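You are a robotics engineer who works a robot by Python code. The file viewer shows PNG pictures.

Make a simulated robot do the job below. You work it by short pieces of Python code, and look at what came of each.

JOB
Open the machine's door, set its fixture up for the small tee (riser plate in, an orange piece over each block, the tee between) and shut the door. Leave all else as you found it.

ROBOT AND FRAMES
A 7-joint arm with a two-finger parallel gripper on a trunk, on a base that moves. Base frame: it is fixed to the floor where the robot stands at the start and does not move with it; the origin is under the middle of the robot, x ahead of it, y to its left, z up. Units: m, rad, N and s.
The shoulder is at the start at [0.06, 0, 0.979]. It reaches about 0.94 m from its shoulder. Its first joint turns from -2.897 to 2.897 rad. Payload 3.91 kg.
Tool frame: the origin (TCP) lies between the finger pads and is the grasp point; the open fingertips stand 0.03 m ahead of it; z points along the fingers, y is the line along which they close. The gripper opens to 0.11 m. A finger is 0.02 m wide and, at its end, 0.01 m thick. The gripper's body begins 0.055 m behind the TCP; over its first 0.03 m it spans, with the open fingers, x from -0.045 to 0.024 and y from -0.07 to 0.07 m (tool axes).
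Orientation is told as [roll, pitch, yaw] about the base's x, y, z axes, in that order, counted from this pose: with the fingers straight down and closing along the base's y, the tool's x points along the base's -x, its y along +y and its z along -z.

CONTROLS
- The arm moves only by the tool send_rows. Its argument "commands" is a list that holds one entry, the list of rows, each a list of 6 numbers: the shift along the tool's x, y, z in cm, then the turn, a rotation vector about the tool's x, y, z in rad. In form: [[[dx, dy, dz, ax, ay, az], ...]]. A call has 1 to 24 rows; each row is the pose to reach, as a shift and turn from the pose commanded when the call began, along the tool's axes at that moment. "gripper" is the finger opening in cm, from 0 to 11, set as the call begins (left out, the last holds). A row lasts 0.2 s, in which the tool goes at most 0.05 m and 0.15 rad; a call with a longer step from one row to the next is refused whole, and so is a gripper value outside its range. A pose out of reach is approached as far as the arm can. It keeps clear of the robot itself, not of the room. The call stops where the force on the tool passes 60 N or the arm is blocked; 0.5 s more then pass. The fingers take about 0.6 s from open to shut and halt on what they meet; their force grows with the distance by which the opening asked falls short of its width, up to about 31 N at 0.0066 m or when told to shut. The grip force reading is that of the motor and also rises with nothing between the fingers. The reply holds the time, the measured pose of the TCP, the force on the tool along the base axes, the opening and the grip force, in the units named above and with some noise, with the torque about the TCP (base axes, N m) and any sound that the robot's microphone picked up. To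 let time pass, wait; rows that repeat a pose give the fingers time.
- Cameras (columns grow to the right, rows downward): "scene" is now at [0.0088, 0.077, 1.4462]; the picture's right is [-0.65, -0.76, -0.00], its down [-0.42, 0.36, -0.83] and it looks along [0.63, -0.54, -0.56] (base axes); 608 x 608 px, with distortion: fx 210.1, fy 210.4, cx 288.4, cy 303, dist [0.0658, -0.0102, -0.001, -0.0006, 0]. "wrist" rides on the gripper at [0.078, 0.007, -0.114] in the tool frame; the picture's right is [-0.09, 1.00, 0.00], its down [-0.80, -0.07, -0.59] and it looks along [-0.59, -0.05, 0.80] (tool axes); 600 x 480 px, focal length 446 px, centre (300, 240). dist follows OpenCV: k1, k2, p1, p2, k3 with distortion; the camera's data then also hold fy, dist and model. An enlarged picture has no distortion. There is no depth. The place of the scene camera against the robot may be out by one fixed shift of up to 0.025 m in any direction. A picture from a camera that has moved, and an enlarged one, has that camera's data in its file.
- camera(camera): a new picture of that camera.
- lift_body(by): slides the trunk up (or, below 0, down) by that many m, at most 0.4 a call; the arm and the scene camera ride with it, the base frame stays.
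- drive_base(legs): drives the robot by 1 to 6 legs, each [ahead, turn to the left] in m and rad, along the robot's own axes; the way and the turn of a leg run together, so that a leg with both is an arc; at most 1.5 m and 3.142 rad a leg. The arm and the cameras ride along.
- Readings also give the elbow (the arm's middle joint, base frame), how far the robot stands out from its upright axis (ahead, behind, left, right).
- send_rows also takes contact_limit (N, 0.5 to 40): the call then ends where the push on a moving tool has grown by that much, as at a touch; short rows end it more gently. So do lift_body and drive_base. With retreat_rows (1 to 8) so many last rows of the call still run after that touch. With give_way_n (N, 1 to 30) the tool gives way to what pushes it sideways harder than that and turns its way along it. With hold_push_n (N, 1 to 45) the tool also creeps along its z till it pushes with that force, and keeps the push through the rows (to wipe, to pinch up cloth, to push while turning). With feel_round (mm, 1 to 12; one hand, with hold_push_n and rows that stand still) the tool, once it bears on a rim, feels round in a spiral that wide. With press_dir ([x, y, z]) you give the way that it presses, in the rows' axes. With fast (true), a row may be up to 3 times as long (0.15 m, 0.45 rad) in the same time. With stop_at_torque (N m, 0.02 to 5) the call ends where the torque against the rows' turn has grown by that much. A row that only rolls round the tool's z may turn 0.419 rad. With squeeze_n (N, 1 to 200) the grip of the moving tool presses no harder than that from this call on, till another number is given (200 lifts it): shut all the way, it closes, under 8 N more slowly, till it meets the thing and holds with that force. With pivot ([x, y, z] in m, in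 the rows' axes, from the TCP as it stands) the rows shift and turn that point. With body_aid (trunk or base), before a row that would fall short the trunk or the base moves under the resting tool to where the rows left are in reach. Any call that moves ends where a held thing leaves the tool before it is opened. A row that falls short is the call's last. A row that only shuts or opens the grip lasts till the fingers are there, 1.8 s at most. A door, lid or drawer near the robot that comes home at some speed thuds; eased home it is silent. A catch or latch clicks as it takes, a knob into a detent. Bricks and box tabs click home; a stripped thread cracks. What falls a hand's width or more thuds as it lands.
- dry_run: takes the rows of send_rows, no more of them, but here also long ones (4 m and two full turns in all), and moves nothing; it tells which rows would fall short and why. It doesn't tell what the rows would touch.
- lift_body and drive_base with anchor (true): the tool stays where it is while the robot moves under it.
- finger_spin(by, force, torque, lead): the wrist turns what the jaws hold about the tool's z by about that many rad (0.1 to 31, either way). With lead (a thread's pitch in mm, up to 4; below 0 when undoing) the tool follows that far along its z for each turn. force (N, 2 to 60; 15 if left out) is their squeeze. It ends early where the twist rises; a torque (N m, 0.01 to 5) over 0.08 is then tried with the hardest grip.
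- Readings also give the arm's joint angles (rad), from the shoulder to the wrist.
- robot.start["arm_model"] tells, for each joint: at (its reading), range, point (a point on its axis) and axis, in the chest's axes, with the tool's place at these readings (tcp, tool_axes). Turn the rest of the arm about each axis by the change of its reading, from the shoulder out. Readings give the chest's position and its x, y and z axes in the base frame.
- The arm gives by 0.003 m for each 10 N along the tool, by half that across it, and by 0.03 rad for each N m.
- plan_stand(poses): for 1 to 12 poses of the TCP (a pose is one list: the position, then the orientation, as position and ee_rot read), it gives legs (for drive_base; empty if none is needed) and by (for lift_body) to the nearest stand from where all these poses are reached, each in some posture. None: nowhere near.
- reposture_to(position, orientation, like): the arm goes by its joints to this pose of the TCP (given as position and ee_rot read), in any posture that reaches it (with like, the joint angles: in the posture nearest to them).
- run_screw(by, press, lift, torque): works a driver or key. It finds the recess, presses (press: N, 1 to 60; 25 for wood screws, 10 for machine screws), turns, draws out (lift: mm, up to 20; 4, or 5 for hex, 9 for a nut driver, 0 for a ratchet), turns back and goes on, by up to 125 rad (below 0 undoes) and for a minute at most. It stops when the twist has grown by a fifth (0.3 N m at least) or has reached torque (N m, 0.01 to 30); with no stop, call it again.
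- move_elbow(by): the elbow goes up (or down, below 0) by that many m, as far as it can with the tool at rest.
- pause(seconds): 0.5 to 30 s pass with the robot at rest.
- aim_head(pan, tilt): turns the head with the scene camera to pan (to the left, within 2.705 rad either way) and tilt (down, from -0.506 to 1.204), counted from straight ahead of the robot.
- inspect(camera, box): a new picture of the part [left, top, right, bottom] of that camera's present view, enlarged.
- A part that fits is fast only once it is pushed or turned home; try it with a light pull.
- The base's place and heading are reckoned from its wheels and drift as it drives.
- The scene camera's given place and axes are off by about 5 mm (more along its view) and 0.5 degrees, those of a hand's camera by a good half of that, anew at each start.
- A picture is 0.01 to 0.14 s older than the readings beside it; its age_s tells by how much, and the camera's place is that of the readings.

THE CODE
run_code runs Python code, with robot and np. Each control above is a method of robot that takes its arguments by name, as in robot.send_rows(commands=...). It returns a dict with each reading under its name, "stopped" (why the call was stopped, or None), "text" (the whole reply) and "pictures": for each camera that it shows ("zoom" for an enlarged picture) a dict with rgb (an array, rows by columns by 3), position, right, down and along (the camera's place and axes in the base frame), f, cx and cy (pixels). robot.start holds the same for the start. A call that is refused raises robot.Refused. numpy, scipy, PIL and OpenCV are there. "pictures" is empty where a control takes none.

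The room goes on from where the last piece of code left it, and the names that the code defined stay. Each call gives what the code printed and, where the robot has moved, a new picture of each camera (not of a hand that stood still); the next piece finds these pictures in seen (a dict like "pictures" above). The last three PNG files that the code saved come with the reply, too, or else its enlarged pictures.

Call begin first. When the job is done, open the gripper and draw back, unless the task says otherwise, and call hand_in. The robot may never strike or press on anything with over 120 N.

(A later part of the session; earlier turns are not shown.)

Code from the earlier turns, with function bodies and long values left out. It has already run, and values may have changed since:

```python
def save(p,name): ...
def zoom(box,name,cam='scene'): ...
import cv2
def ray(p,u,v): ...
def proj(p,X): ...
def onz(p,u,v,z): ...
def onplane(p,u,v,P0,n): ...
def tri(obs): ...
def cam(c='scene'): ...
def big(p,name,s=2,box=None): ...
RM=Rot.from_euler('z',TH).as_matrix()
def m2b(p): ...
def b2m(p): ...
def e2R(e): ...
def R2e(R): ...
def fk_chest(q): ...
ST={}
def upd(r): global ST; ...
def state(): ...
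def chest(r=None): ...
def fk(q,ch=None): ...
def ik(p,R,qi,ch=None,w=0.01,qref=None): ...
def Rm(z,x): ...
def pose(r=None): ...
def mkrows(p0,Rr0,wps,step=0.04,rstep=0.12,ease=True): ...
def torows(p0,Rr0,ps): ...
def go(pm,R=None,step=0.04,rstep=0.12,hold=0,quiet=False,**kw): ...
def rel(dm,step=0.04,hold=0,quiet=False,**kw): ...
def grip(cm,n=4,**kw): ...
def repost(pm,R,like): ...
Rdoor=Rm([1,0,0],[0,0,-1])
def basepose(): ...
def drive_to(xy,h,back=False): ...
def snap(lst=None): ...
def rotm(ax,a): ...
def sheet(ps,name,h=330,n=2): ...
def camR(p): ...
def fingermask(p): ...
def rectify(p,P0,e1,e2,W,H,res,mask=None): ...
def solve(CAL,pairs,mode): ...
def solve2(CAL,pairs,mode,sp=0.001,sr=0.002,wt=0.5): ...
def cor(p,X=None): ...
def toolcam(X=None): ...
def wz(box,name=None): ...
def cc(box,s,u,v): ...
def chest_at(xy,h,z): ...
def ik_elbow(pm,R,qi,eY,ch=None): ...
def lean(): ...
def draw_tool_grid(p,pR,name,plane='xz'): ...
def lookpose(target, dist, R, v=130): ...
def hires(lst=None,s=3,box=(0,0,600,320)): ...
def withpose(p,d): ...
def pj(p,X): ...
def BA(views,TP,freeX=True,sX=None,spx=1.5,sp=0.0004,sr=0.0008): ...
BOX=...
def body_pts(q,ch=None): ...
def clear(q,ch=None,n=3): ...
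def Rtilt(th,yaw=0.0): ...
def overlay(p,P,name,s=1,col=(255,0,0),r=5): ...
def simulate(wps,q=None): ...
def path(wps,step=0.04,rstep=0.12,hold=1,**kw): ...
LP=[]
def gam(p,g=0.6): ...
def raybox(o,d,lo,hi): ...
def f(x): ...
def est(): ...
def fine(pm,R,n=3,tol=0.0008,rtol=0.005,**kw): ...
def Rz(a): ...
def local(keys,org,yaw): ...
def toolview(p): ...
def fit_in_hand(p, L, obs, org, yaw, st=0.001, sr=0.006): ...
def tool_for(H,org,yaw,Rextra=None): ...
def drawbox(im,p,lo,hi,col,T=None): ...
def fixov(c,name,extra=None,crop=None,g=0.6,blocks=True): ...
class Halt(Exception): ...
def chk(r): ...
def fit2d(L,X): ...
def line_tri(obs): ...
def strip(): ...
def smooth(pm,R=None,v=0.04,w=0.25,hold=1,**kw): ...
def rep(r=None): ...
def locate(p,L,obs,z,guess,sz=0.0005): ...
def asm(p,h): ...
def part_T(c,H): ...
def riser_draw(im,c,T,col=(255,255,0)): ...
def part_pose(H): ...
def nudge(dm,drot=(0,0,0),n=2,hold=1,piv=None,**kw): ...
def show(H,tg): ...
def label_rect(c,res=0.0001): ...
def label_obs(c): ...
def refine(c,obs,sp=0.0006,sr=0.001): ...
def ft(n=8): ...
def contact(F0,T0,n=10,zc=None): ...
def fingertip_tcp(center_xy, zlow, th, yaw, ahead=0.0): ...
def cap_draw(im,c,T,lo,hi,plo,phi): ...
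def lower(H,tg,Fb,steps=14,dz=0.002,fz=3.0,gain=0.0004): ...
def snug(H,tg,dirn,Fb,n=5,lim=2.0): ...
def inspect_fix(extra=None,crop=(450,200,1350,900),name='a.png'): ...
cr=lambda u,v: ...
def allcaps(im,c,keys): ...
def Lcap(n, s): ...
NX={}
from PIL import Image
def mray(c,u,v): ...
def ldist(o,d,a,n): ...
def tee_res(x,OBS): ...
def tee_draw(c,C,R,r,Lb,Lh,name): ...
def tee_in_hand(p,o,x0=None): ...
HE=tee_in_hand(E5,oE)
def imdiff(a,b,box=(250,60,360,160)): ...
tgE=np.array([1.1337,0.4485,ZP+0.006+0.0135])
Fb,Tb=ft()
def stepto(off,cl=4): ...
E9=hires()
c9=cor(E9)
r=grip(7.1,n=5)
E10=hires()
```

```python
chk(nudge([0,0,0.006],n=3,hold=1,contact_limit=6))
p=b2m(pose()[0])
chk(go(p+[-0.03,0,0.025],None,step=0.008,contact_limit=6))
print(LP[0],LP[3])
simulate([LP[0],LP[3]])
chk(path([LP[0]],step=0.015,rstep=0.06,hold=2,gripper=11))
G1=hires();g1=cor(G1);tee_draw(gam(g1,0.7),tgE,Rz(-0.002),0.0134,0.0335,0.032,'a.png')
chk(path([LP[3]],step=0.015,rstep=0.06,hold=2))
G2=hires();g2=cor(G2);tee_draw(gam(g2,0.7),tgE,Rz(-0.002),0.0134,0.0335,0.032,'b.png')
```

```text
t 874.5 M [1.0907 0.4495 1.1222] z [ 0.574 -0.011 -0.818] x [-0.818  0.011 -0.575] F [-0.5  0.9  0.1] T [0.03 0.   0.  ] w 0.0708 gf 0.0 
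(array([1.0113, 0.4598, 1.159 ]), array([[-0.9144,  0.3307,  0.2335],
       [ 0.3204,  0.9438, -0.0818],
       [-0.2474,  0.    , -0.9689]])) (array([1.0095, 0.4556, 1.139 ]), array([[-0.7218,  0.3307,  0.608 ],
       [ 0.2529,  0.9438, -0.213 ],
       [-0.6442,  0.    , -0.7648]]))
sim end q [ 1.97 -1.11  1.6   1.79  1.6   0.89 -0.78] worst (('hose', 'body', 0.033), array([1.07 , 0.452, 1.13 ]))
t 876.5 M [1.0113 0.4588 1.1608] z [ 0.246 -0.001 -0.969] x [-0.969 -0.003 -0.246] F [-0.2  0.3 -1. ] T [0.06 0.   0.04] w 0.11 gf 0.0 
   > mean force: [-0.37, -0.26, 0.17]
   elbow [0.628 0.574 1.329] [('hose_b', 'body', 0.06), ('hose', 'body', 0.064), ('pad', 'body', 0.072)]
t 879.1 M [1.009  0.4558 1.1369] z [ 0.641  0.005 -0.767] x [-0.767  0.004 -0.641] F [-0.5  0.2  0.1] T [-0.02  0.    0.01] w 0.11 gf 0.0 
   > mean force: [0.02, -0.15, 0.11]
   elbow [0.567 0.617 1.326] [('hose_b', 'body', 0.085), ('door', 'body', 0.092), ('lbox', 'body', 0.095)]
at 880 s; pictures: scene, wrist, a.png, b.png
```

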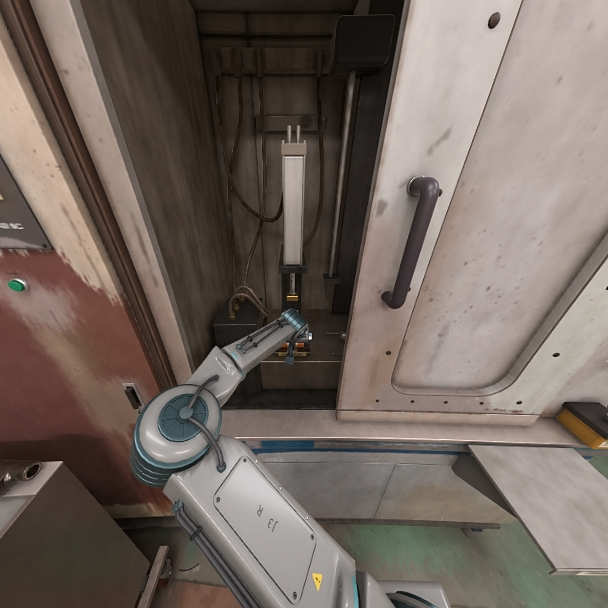

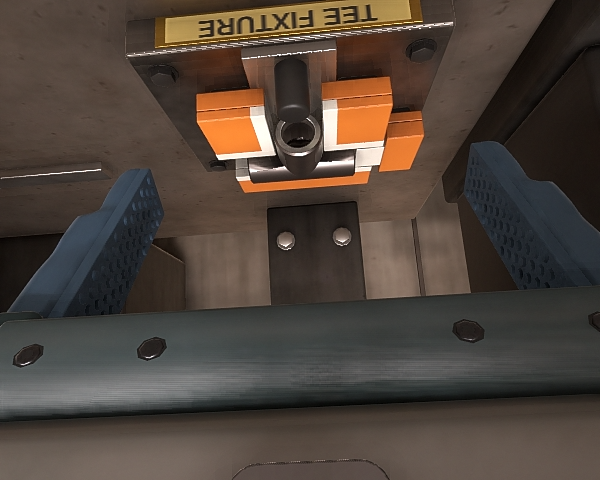

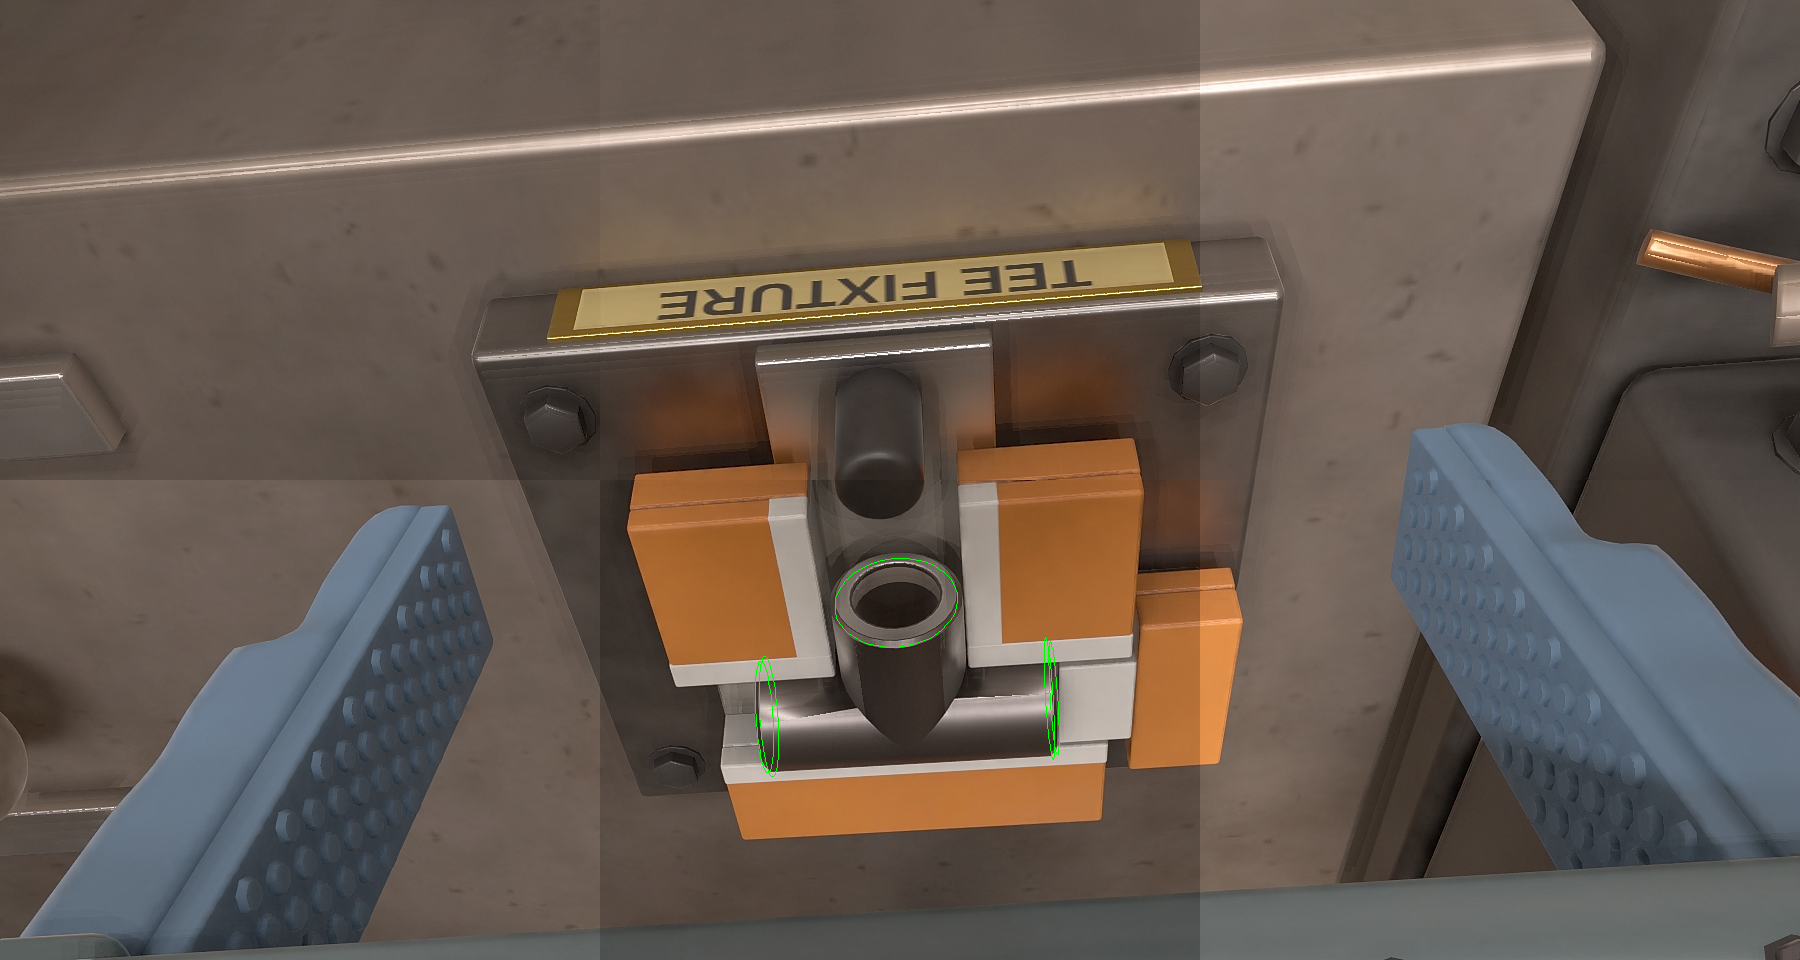

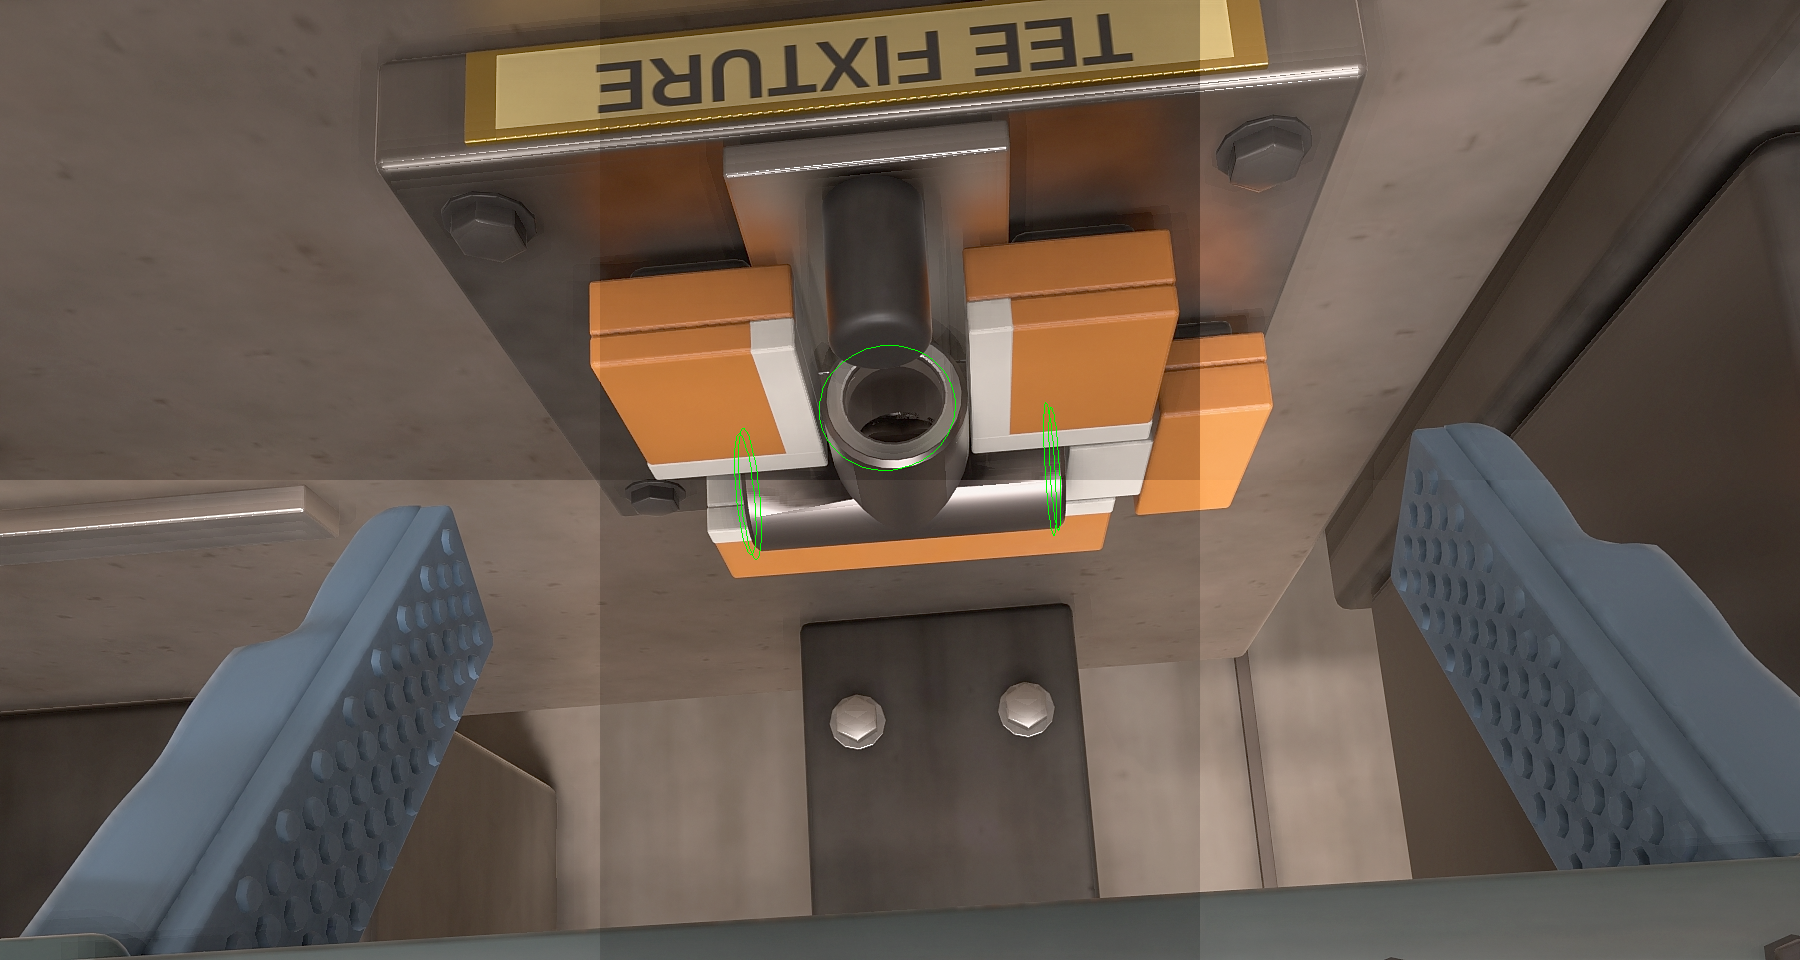

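```python
h1=refine(g1,label_obs(g1));h2=refine(g2,label_obs(g2))
for h,n in [(h1,'a.png'),(h2,'b.png')]:
    tee_draw(gam(h,0.7),tgE,Rz(-0.002),0.0134,0.0335,0.032,n)
    im=np.array(Image.open(n))
    for k,v in NX.items():
        u=pj(h,m2b(v))[0];cv2.circle(im,(int(round(u[0])),int(round(u[1]))),4,(255,0,0),1)
    cr=im[330:860,580:1300] if n=='a.png' else im[100:630,570:1290]
    Image.fromarray(cr).resize((1800,1325),Image.LANCZOS).save(n)
```

```text
refine n 7 rot [ 0.   0.  -0.1] shift [0.04 0.2  0.12] res 0.2
refine n 5 rot [ 0.1  0.  -0.1] shift [ 0.18 -1.12  0.66] res 0.4
at 880 s; pictures: a.png, b.png
```

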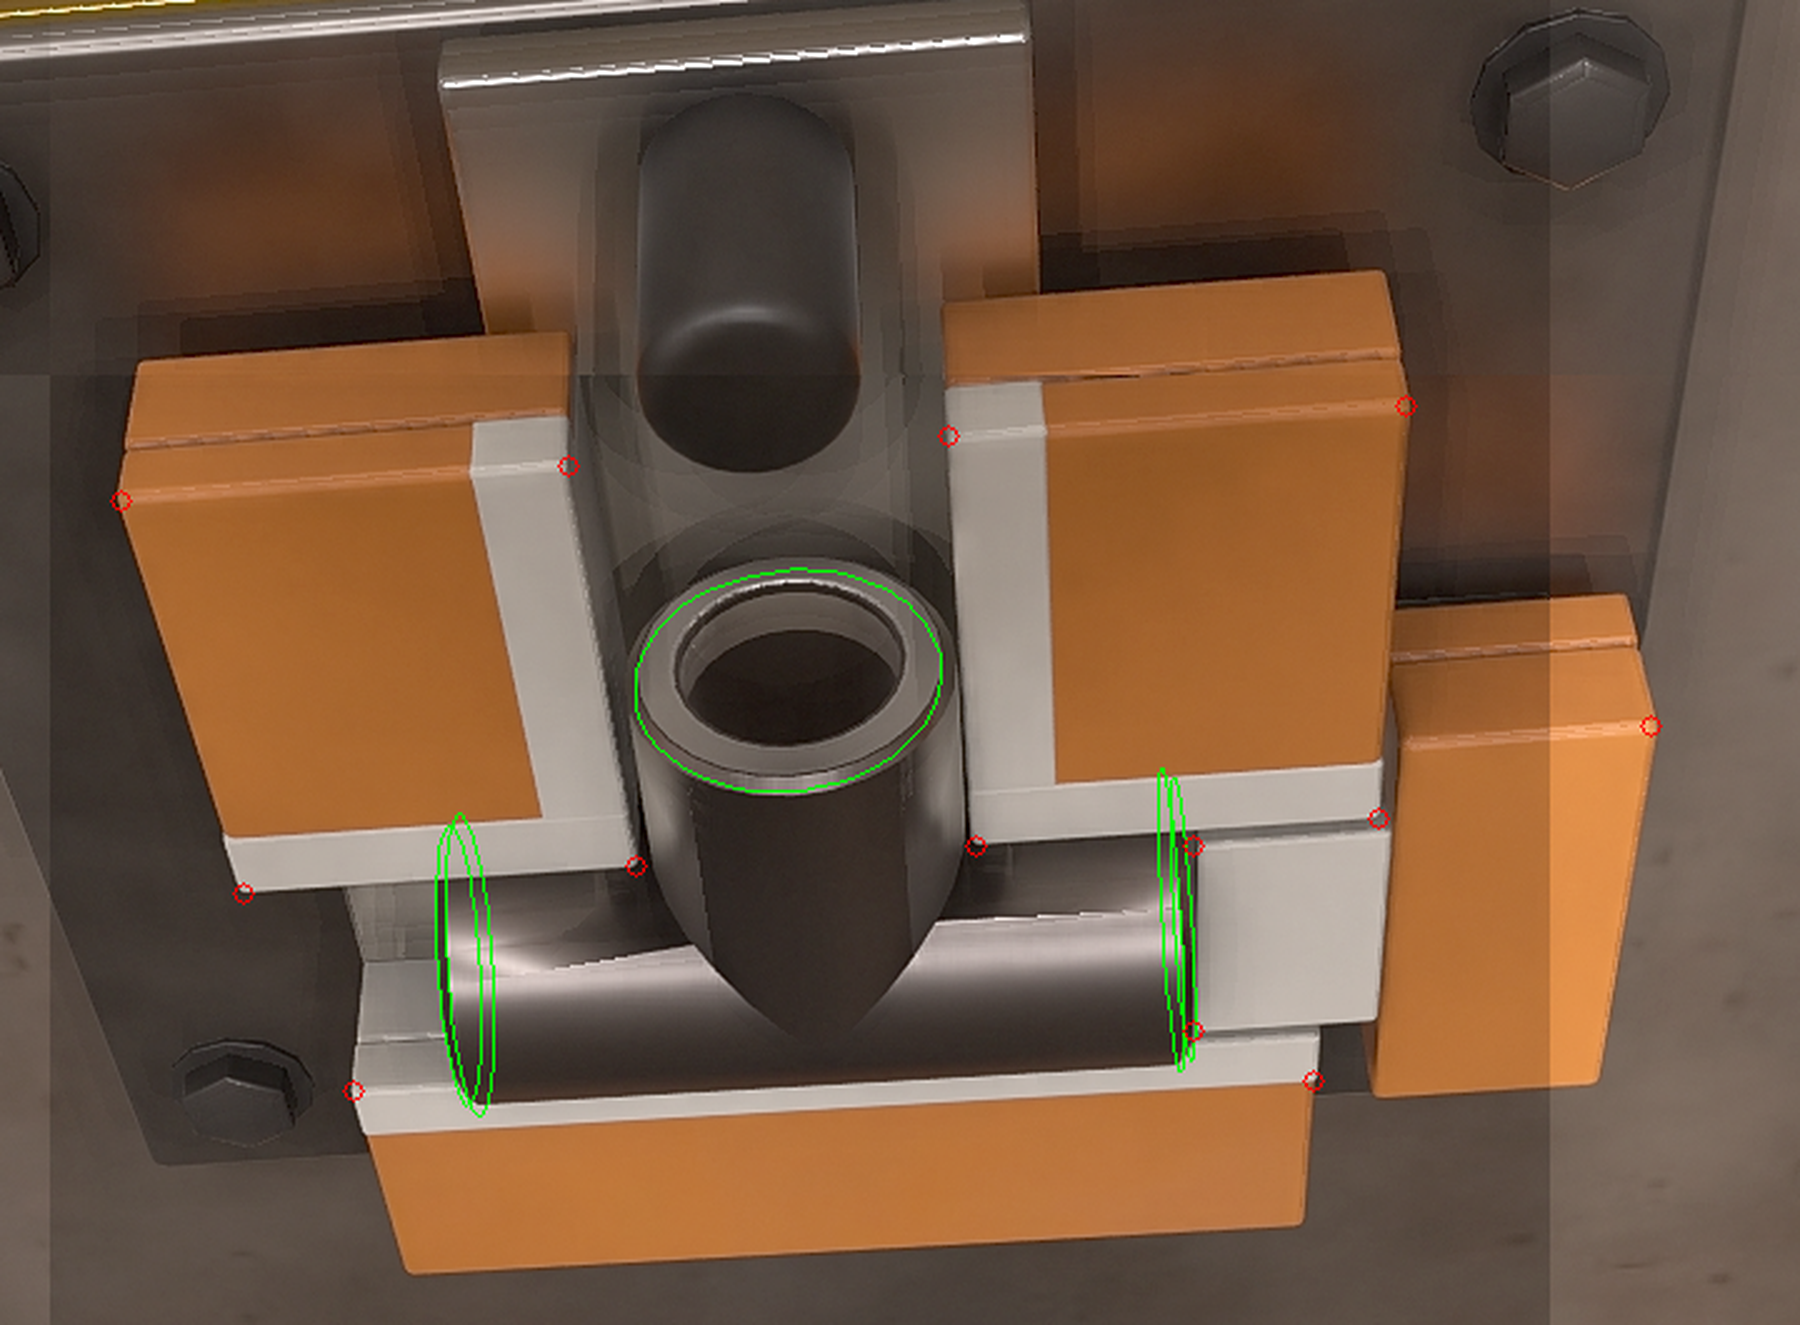

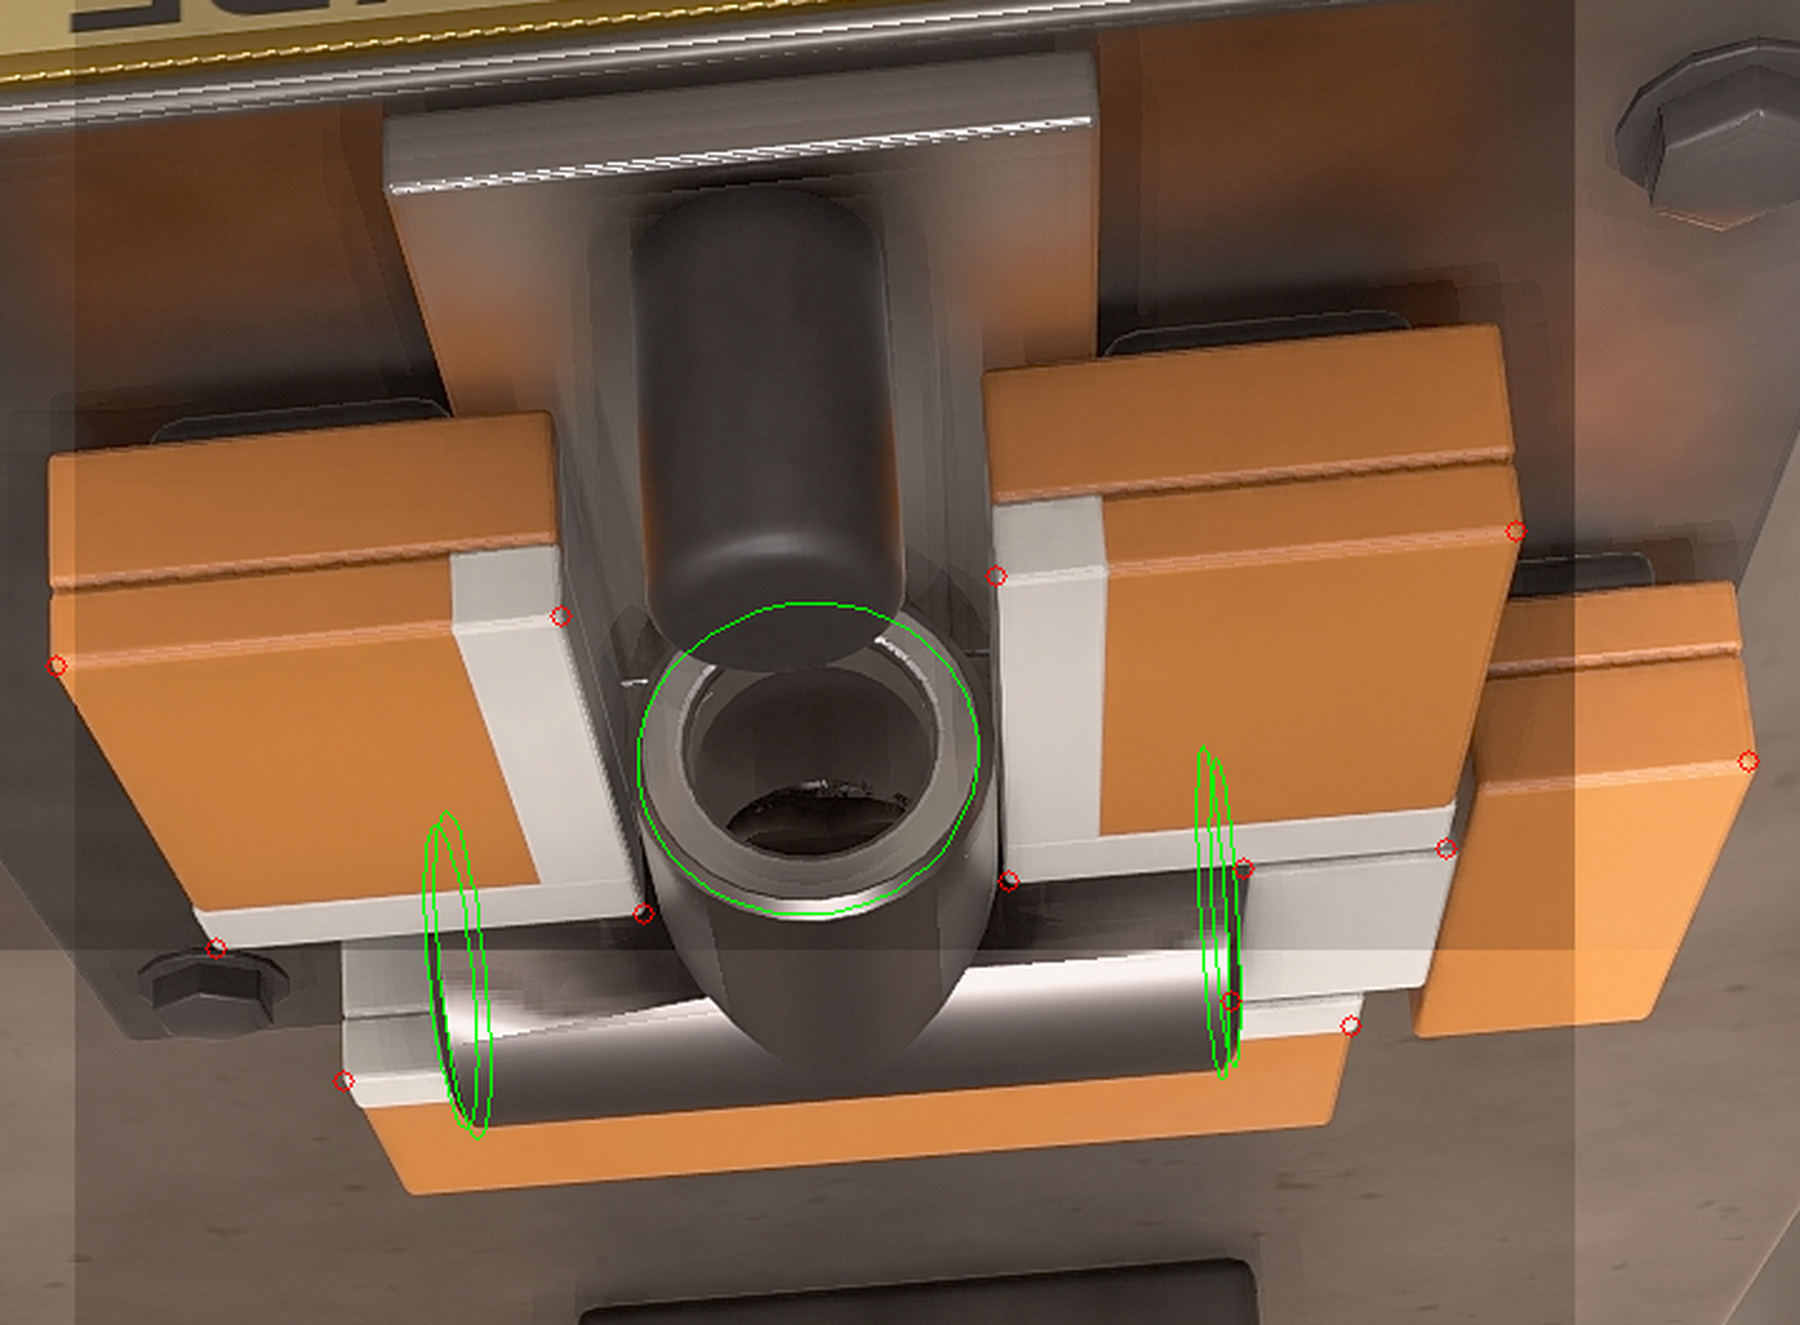

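```python
OUT=[([0.88,0.46,1.17],Rtilt(0.35)),([0.70,0.46,1.18],Rtilt(0.3))]
simulate(OUT)
chk(path(OUT,step=0.025,rstep=0.08))
print(BOX);print(ST['joint angles']);print(RM.T@Rdoor);print(robot.start['arm_model']);print(ST['text'] if 'text' in ST else ST.keys())
```

```text
sim end q [ 1.28 -1.06  1.03  2.35  1.03  1.31 -0.65] worst (('door', 'body', 0.088), array([0.976, 0.456, 1.144]))
t 883.1 M [0.7012 0.4587 1.1805] z [ 0.3    0.003 -0.954] x [-0.954 -0.003 -0.3  ] F [-0.5  0.2 -0.7] T [-0.01 -0.    0.01] w 0.11 gf 0.0 
   elbow [0.334 0.634 1.365] [('door', 'body', 0.132), ('handle', 'body', 0.181), ('jamb', 'body', 0.264)]
{'door': ([0.82, -0.6, 0.9], [0.89, 0.298, 2.2]), 'handle': ([0.77, 0.213, 1.39], [0.84, 0.25, 1.65]), 'jamb': ([0.82, 0.775, 0.9], [1.0, 1.5, 2.2]), 'ledge': ([0.778, -0.58, 0.0], [0.893, 0.83, 0.931]), 'table': ([1.02, 0.0, 0.8], [1.5, 0.58, 1.019]), 'fix': ([1.047, 0.374, 1.0], [1.188, 0.524, 1.04]), 'pad': ([1.11, 0.425, 1.24], [1.156, 0.473, 1.275]), 'rod': ([1.12, 0.437, 1.27], [1.146, 0.461, 1.38]), 'brk': ([1.09, 0.397, 1.362], [1.4, 0.502, 1.8]), 'hose': ([1.1, 0.547, 1.168], [1.2, 0.75, 1.29]), 'lbox': ([0.995, 0.578, 0.9], [1.4, 0.8, 1.095]), 'lbox2': ([1.07, 0.59, 0.9], [1.4, 0.8, 1.165]), 'ball': ([1.1, 0.0, 1.0], [1.15, 0.25, 1.085]), 'tray': ([0.545, -0.385, 0.85], [0.777, -0.085, 0.919]), 'oil': ([0.76, -0.56, 0.9], [0.9, -0.4, 1.09]), 'valve': ([0.76, -0.6, 1.2], [0.9, -0.4, 1.55]), 'hose_b': ([1.07, 0.58, 1.168], [1.2, 0.75, 1.29])}
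[1.26, -1.037, 1.038, 2.354, 1.018, 1.276, -0.641]
[[ 0. -0.  1.]
 [ 0.  1. -0.]
 [-1.  0.  0.]]
{'at': [1.9902, 0.0857, 0.13456, 1.66086, -0.01187, 1.39522, -1.85214], 'range': [[-2.86234, 2.86234], [-1.46608, 2.05949], [-2.56563, 2.56563], [0.03491, 2.56563], [-2.86234, 2.86234], [-2.00713, 2.00713], [-3.00197, 3.00197]], 'point': [[0.06, 0.0, -0.1629], [0.06, 0.0, -0.0029], [0.0561, -0.0089, 0.1106], [0.0362, -0.0658, 0.3725], [0.0032, -0.1779, 0.3902], [-0.0623, -0.4029, 0.3488], [-0.0624, -0.403, 0.2788]], 'axis': [[0.0, 0.0, -1.0], [0.9134, -0.4072, 0.0], [-0.0348, -0.0781, 0.9963], [0.9595, -0.2814, 0.0115], [-0.2752, -0.9455, -0.174], [0.9602, -0.2795, -0.0002], [-0.0004, -0.0006, -1.0]], 'slides': [False, False, False, False, False, False, False], 'tcp': [-0.0624, -0.4031, 0.1438], 'tool_axes': [[-1.0, 0.0019, 0.0004], [0.0019, 1.0, -0.0006], [-0.0004, -0.0006, -1.0]]}
clock: 883.1
position: [0.8134, 0.201, 1.1805]
ee_rot: [0.002, -0.305, -0.334]
contact_force: [-0.4, 0.3, -0.7]
ft_torque: [-0.01, 0.0, 0.01]
grip_width: 0.11
gripper_force: 0.0
joint angles: [1.26, -1.037, 1.038, 2.354, 1.018, 1.276, -0.641]
elbow: [0.5251, 0.4883, 1.3648]
joints allow a turn about the tool's z of: [3.84, -0.873]
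trunk travel left (down, up): [-0.601, 0.009]
robot x, y, heading: [0.4273, 0.1973, -0.343]
stands out: [0.385, 0.25, 0.398, 0.258]
chest position: [0.427, 0.193, 1.1581]
chest axes: [[0.9422, -0.3349, 0.0002], [0.3349, 0.9422, -0.0002], [-0.0001, 0.0003, 1.0]]
head pan, tilt: [0.0, 0.497]
stops so far: 1, the hardest at 76 N
at 883 s; pictures: scene, wrist
```

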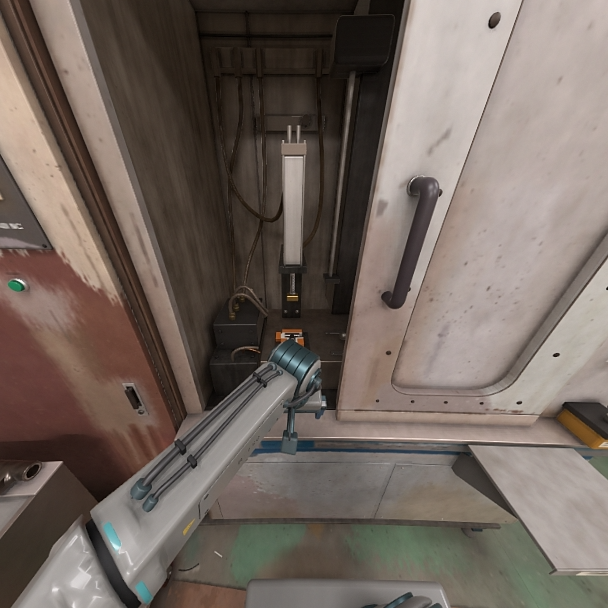

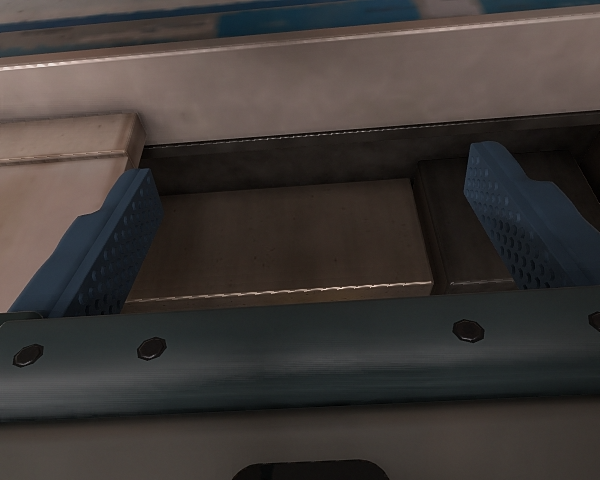

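```python
TH=float(np.arctan2(RM[1,0],RM[0,0]));print(TH,basepose())
import types
mine={'F0','T0','ref','im','P','W','tv','t_','R_','Rt_','tt','RT','pT','Rg','pg','g1','g2','h1','h2','c1','c2','c3','c4','s','p','r','F','Fb','Tb','d','e','o','u','k','v','h','n','wps','TH','G1','G2','HE','OUT'}
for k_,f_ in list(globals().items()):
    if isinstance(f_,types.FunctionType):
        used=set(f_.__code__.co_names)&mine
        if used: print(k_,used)
def chest_at(xy,h,z): return (m2b([xy[0],xy[1],z]),RM@Rz(h))
for xy,z in [((0.226,0.3275),1.158),((0.226,0.25),1.158),((0.2,0.2),1.158),((0.26,0.15),1.158),((0.226,0.25),1.05)]:
    ch=chest_at(xy,0,z);print(xy,z)
    q=np.array([1.5,-1.16,1.08,1.43,1.22,0.5,0])
    for X,Y in [(0.785,0.70),(0.785,0.58),(0.785,0.46),(0.785,0.35),(0.785,0.232),(0.68,0.232)]:
        q,e_=ik(m2b([X,Y,1.46]),Rdoor,q,ch);PP=fk(q,ch)[2]
        print('  ',X,Y,q.round(2),round(e_,3),'elbow',b2m(PP[3]).round(2))
```

```text
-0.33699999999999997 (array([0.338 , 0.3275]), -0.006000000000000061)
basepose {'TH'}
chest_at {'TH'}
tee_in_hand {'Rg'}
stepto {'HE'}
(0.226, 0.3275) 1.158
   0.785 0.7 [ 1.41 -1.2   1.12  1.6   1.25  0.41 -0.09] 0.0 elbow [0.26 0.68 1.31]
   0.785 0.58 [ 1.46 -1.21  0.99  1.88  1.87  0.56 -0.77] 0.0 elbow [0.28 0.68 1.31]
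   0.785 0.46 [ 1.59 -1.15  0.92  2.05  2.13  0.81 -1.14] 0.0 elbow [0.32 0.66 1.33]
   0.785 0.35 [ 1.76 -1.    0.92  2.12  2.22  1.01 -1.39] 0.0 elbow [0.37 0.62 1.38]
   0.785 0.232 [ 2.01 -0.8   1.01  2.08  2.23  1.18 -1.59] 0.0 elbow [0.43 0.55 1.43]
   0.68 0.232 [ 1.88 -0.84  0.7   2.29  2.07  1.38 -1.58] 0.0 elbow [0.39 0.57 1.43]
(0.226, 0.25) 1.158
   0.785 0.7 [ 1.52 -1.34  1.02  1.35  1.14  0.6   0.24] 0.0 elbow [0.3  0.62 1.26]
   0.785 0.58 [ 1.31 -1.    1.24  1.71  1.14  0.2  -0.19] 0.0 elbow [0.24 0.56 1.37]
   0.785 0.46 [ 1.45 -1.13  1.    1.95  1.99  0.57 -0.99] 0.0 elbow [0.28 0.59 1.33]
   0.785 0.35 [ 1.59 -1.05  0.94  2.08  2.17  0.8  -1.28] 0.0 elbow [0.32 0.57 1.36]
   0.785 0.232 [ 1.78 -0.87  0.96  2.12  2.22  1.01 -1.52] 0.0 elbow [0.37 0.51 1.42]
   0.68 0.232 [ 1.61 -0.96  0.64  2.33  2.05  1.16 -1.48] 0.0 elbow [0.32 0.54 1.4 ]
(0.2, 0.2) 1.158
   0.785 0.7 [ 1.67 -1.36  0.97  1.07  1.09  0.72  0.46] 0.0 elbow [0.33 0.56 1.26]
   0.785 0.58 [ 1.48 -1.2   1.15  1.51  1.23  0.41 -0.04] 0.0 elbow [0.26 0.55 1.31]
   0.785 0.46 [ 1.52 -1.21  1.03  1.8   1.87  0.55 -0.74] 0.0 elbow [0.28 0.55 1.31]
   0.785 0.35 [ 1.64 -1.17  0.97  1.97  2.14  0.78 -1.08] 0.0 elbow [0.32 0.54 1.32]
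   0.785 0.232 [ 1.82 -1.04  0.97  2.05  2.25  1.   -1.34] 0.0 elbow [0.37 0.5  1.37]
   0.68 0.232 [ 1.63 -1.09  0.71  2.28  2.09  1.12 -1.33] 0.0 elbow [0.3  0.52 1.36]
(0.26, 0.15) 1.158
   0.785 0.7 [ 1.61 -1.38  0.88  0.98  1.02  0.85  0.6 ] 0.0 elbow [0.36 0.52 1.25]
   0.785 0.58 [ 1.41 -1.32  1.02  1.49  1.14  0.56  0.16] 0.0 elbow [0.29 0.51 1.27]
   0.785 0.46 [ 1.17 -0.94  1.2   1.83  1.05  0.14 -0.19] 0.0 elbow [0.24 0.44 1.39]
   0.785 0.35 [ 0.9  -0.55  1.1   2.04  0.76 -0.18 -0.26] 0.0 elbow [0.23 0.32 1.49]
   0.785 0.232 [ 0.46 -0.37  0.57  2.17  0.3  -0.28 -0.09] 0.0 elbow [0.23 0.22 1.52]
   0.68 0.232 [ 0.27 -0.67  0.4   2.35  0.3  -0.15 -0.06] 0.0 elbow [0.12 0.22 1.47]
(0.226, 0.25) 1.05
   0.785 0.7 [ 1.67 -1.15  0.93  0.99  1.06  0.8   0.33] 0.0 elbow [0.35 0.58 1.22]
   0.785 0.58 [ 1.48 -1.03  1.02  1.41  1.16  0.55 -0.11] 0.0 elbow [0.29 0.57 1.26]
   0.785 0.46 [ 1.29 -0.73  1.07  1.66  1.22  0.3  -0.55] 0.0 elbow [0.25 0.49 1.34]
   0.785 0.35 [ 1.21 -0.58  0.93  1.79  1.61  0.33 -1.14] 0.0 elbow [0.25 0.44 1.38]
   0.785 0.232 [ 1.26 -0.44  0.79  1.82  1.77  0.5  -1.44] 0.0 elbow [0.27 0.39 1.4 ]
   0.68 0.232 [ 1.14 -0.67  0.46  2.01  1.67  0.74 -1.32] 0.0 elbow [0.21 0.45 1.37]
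at 883 s; pictures: none, as the robot has not moved
```

```python
for nm,pan in [('a.png',2.6),('b.png',-2.6)]:
    r=upd(robot.aim_head(pan=pan,tilt=0.95));save(robot.camera(camera='scene')['pictures']['scene'],nm)
r=upd(robot.aim_head(pan=0,tilt=1.15));save(robot.camera(camera='scene')['pictures']['scene'],'c.png')
r=upd(robot.aim_head(pan=0,tilt=0.3))
```

```text
at 895 s; pictures: scene, wrist, a.png, b.png, c.png
```

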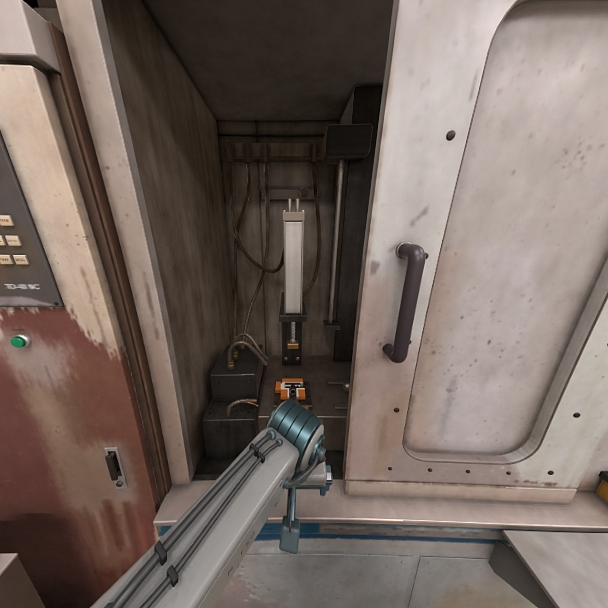

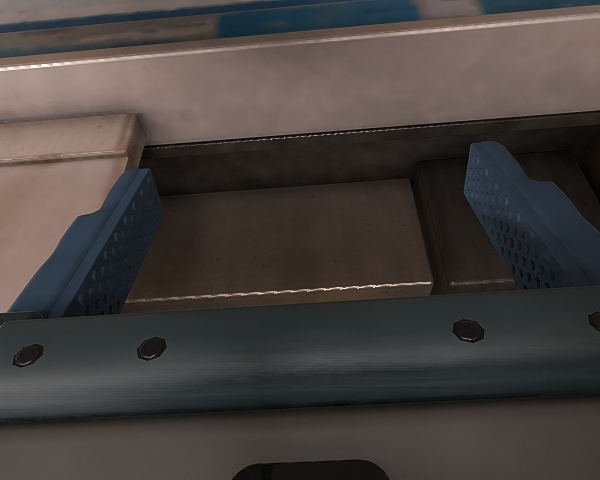

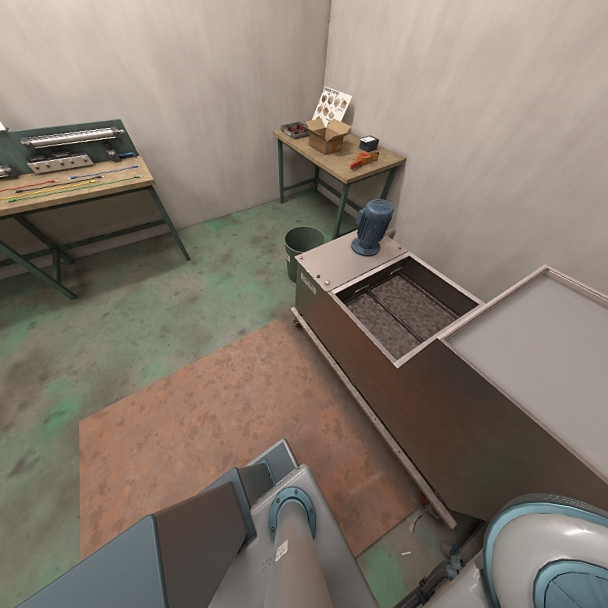

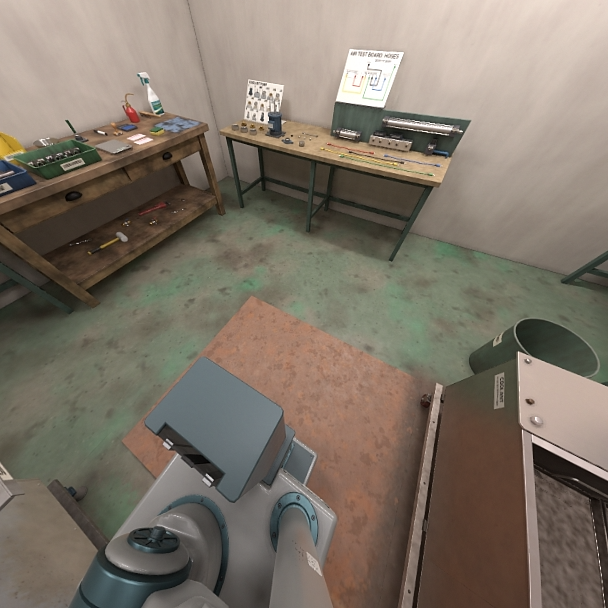

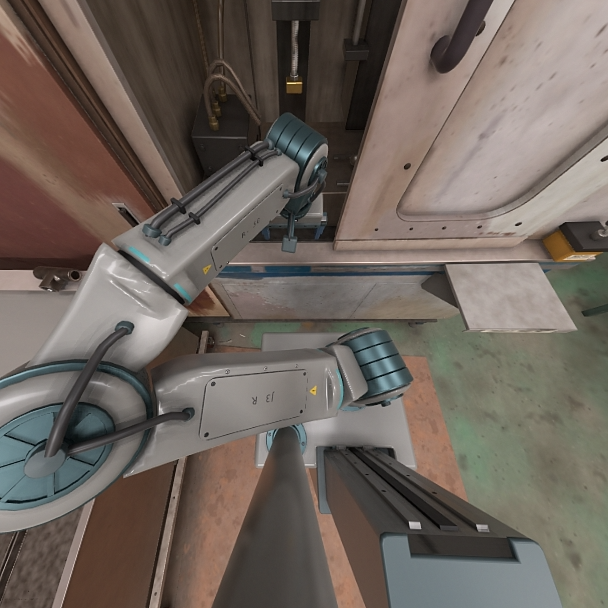

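```python
r=upd(robot.drive_base(legs=[[-0.12,0],[0,0.4],[-0.195,0],[0,-0.394]]));rep(r);chk(r);print(basepose())
p_,h_=basepose()
r=upd(robot.drive_base(legs=[[float(0.226-p_[0]),float(-h_)]]));rep(r);chk(r);print(basepose(),lean())
qg,e_=ik(m2b([0.66,0.232,1.46]),Rdoor,np.array([1.61,-0.96,0.64,2.33,2.05,1.16,-1.48]));print(qg.round(2),e_)
simulate([([0.60,0.30,1.30],Rtilt(0.9)),([0.66,0.232,1.46],Rdoor)])
```

```text
t 899.6 M [0.3993 0.3849 1.18  ] z [ 0.297 -0.    -0.955] x [-0.955  0.    -0.297] F [ 0.1  0.8 -0.1] T [-0.    0.03 -0.04] w 0.11 gf 0.1 
(array([0.0353, 0.2531]), -0.00500000000000006)
t 901.4 M [0.5956 0.3896 1.1819] z [ 0.296  0.003 -0.955] x [-0.955 -0.004 -0.296] F [0.5 0.2 0.8] T [ 0.04  0.01 -0.01] w 0.11 gf 0.0 
(array([0.2348, 0.25  ]), 0.002999999999999947) [0.0004 0.0003]
[ 1.57 -0.98  0.55  2.38  1.99  1.2  -1.47] 7.304106583321086e-06
sim end q [ 1.24 -0.83  0.49  2.38  1.96  0.91 -1.62] worst (('handle', 'body', 0.163), array([0.66 , 0.232, 1.46 ]))
at 901 s; pictures: scene, wrist
```

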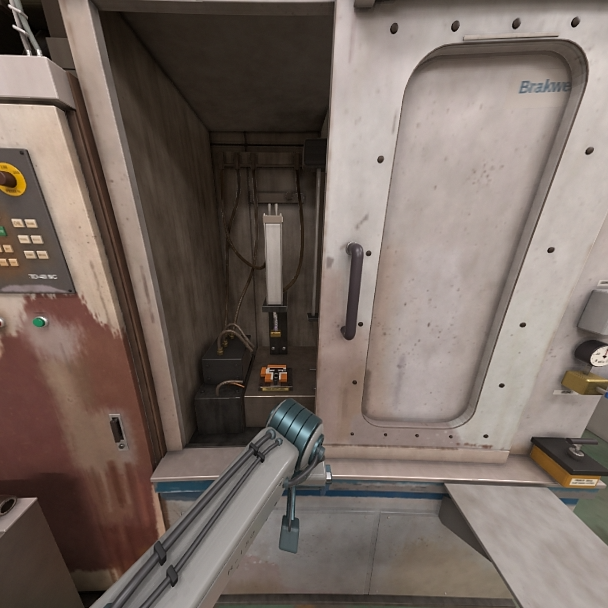

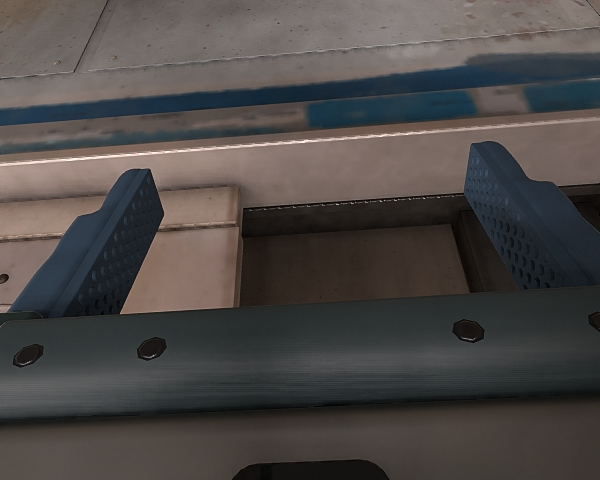

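```python
chk(path([([0.62,0.33,1.31],Rtilt(0.9)),([0.67,0.28,1.46],Rdoor)],step=0.025,rstep=0.08,hold=2,gripper=7))
K1=snap();print(ST['joint angles'])
chk(path([([0.67,0.232,1.46],Rdoor)],step=0.02,hold=2))
K2=snap();print(ST['joint angles'],lean())
for K,n_ in [(K1,'a.png'),(K2,'b.png')]:
    c_=cor(K);im=c_['rgb'].copy()
    for z in np.linspace(1.42,1.62,11):
        for dy in(-0.0135,0.0135):
            u=pj(c_,m2b([0.787,0.232+dy,z]))[0];cv2.circle(im,(int(u[0]),int(u[1])),2,(255,0,0),-1)
    Image.fromarray(im).resize((1200,960),Image.LANCZOS).save(n_)
```

```text
t 905.3 M [0.6691 0.2782 1.4621] z [ 1.    -0.004 -0.001] x [-0.001  0.    -1.   ] F [ 0.2 -0.6 -0.2] T [-0.01  0.01  0.02] w 0.0697 gf 0.0 
   > mean force: [0.76, -0.07, 0.26]
   elbow [0.22  0.526 1.41 ] [('handle', 'body', 0.154), ('door', 'body', 0.204), ('tray', 'upper', 0.416)]
[1.239, -0.93, 0.576, 2.36, 1.977, 0.845, -1.503]
t 906.9 M [0.6696 0.2306 1.4618] z [ 1.     0.004 -0.002] x [-0.002  0.    -1.   ] F [-0.5 -0.3  0.3] T [-0.02  0.    0.01] w 0.0697 gf 0.1 
   > mean force: [0.67, -0.22, -0.25]
   elbow [0.241 0.503 1.439] [('handle', 'body', 0.152), ('door', 'body', 0.202), ('tray', 'upper', 0.416)]
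[1.292, -0.822, 0.538, 2.363, 1.984, 0.93, -1.623] [-0.      0.0001]
at 907 s; pictures: scene, wrist, a.png, b.png
```

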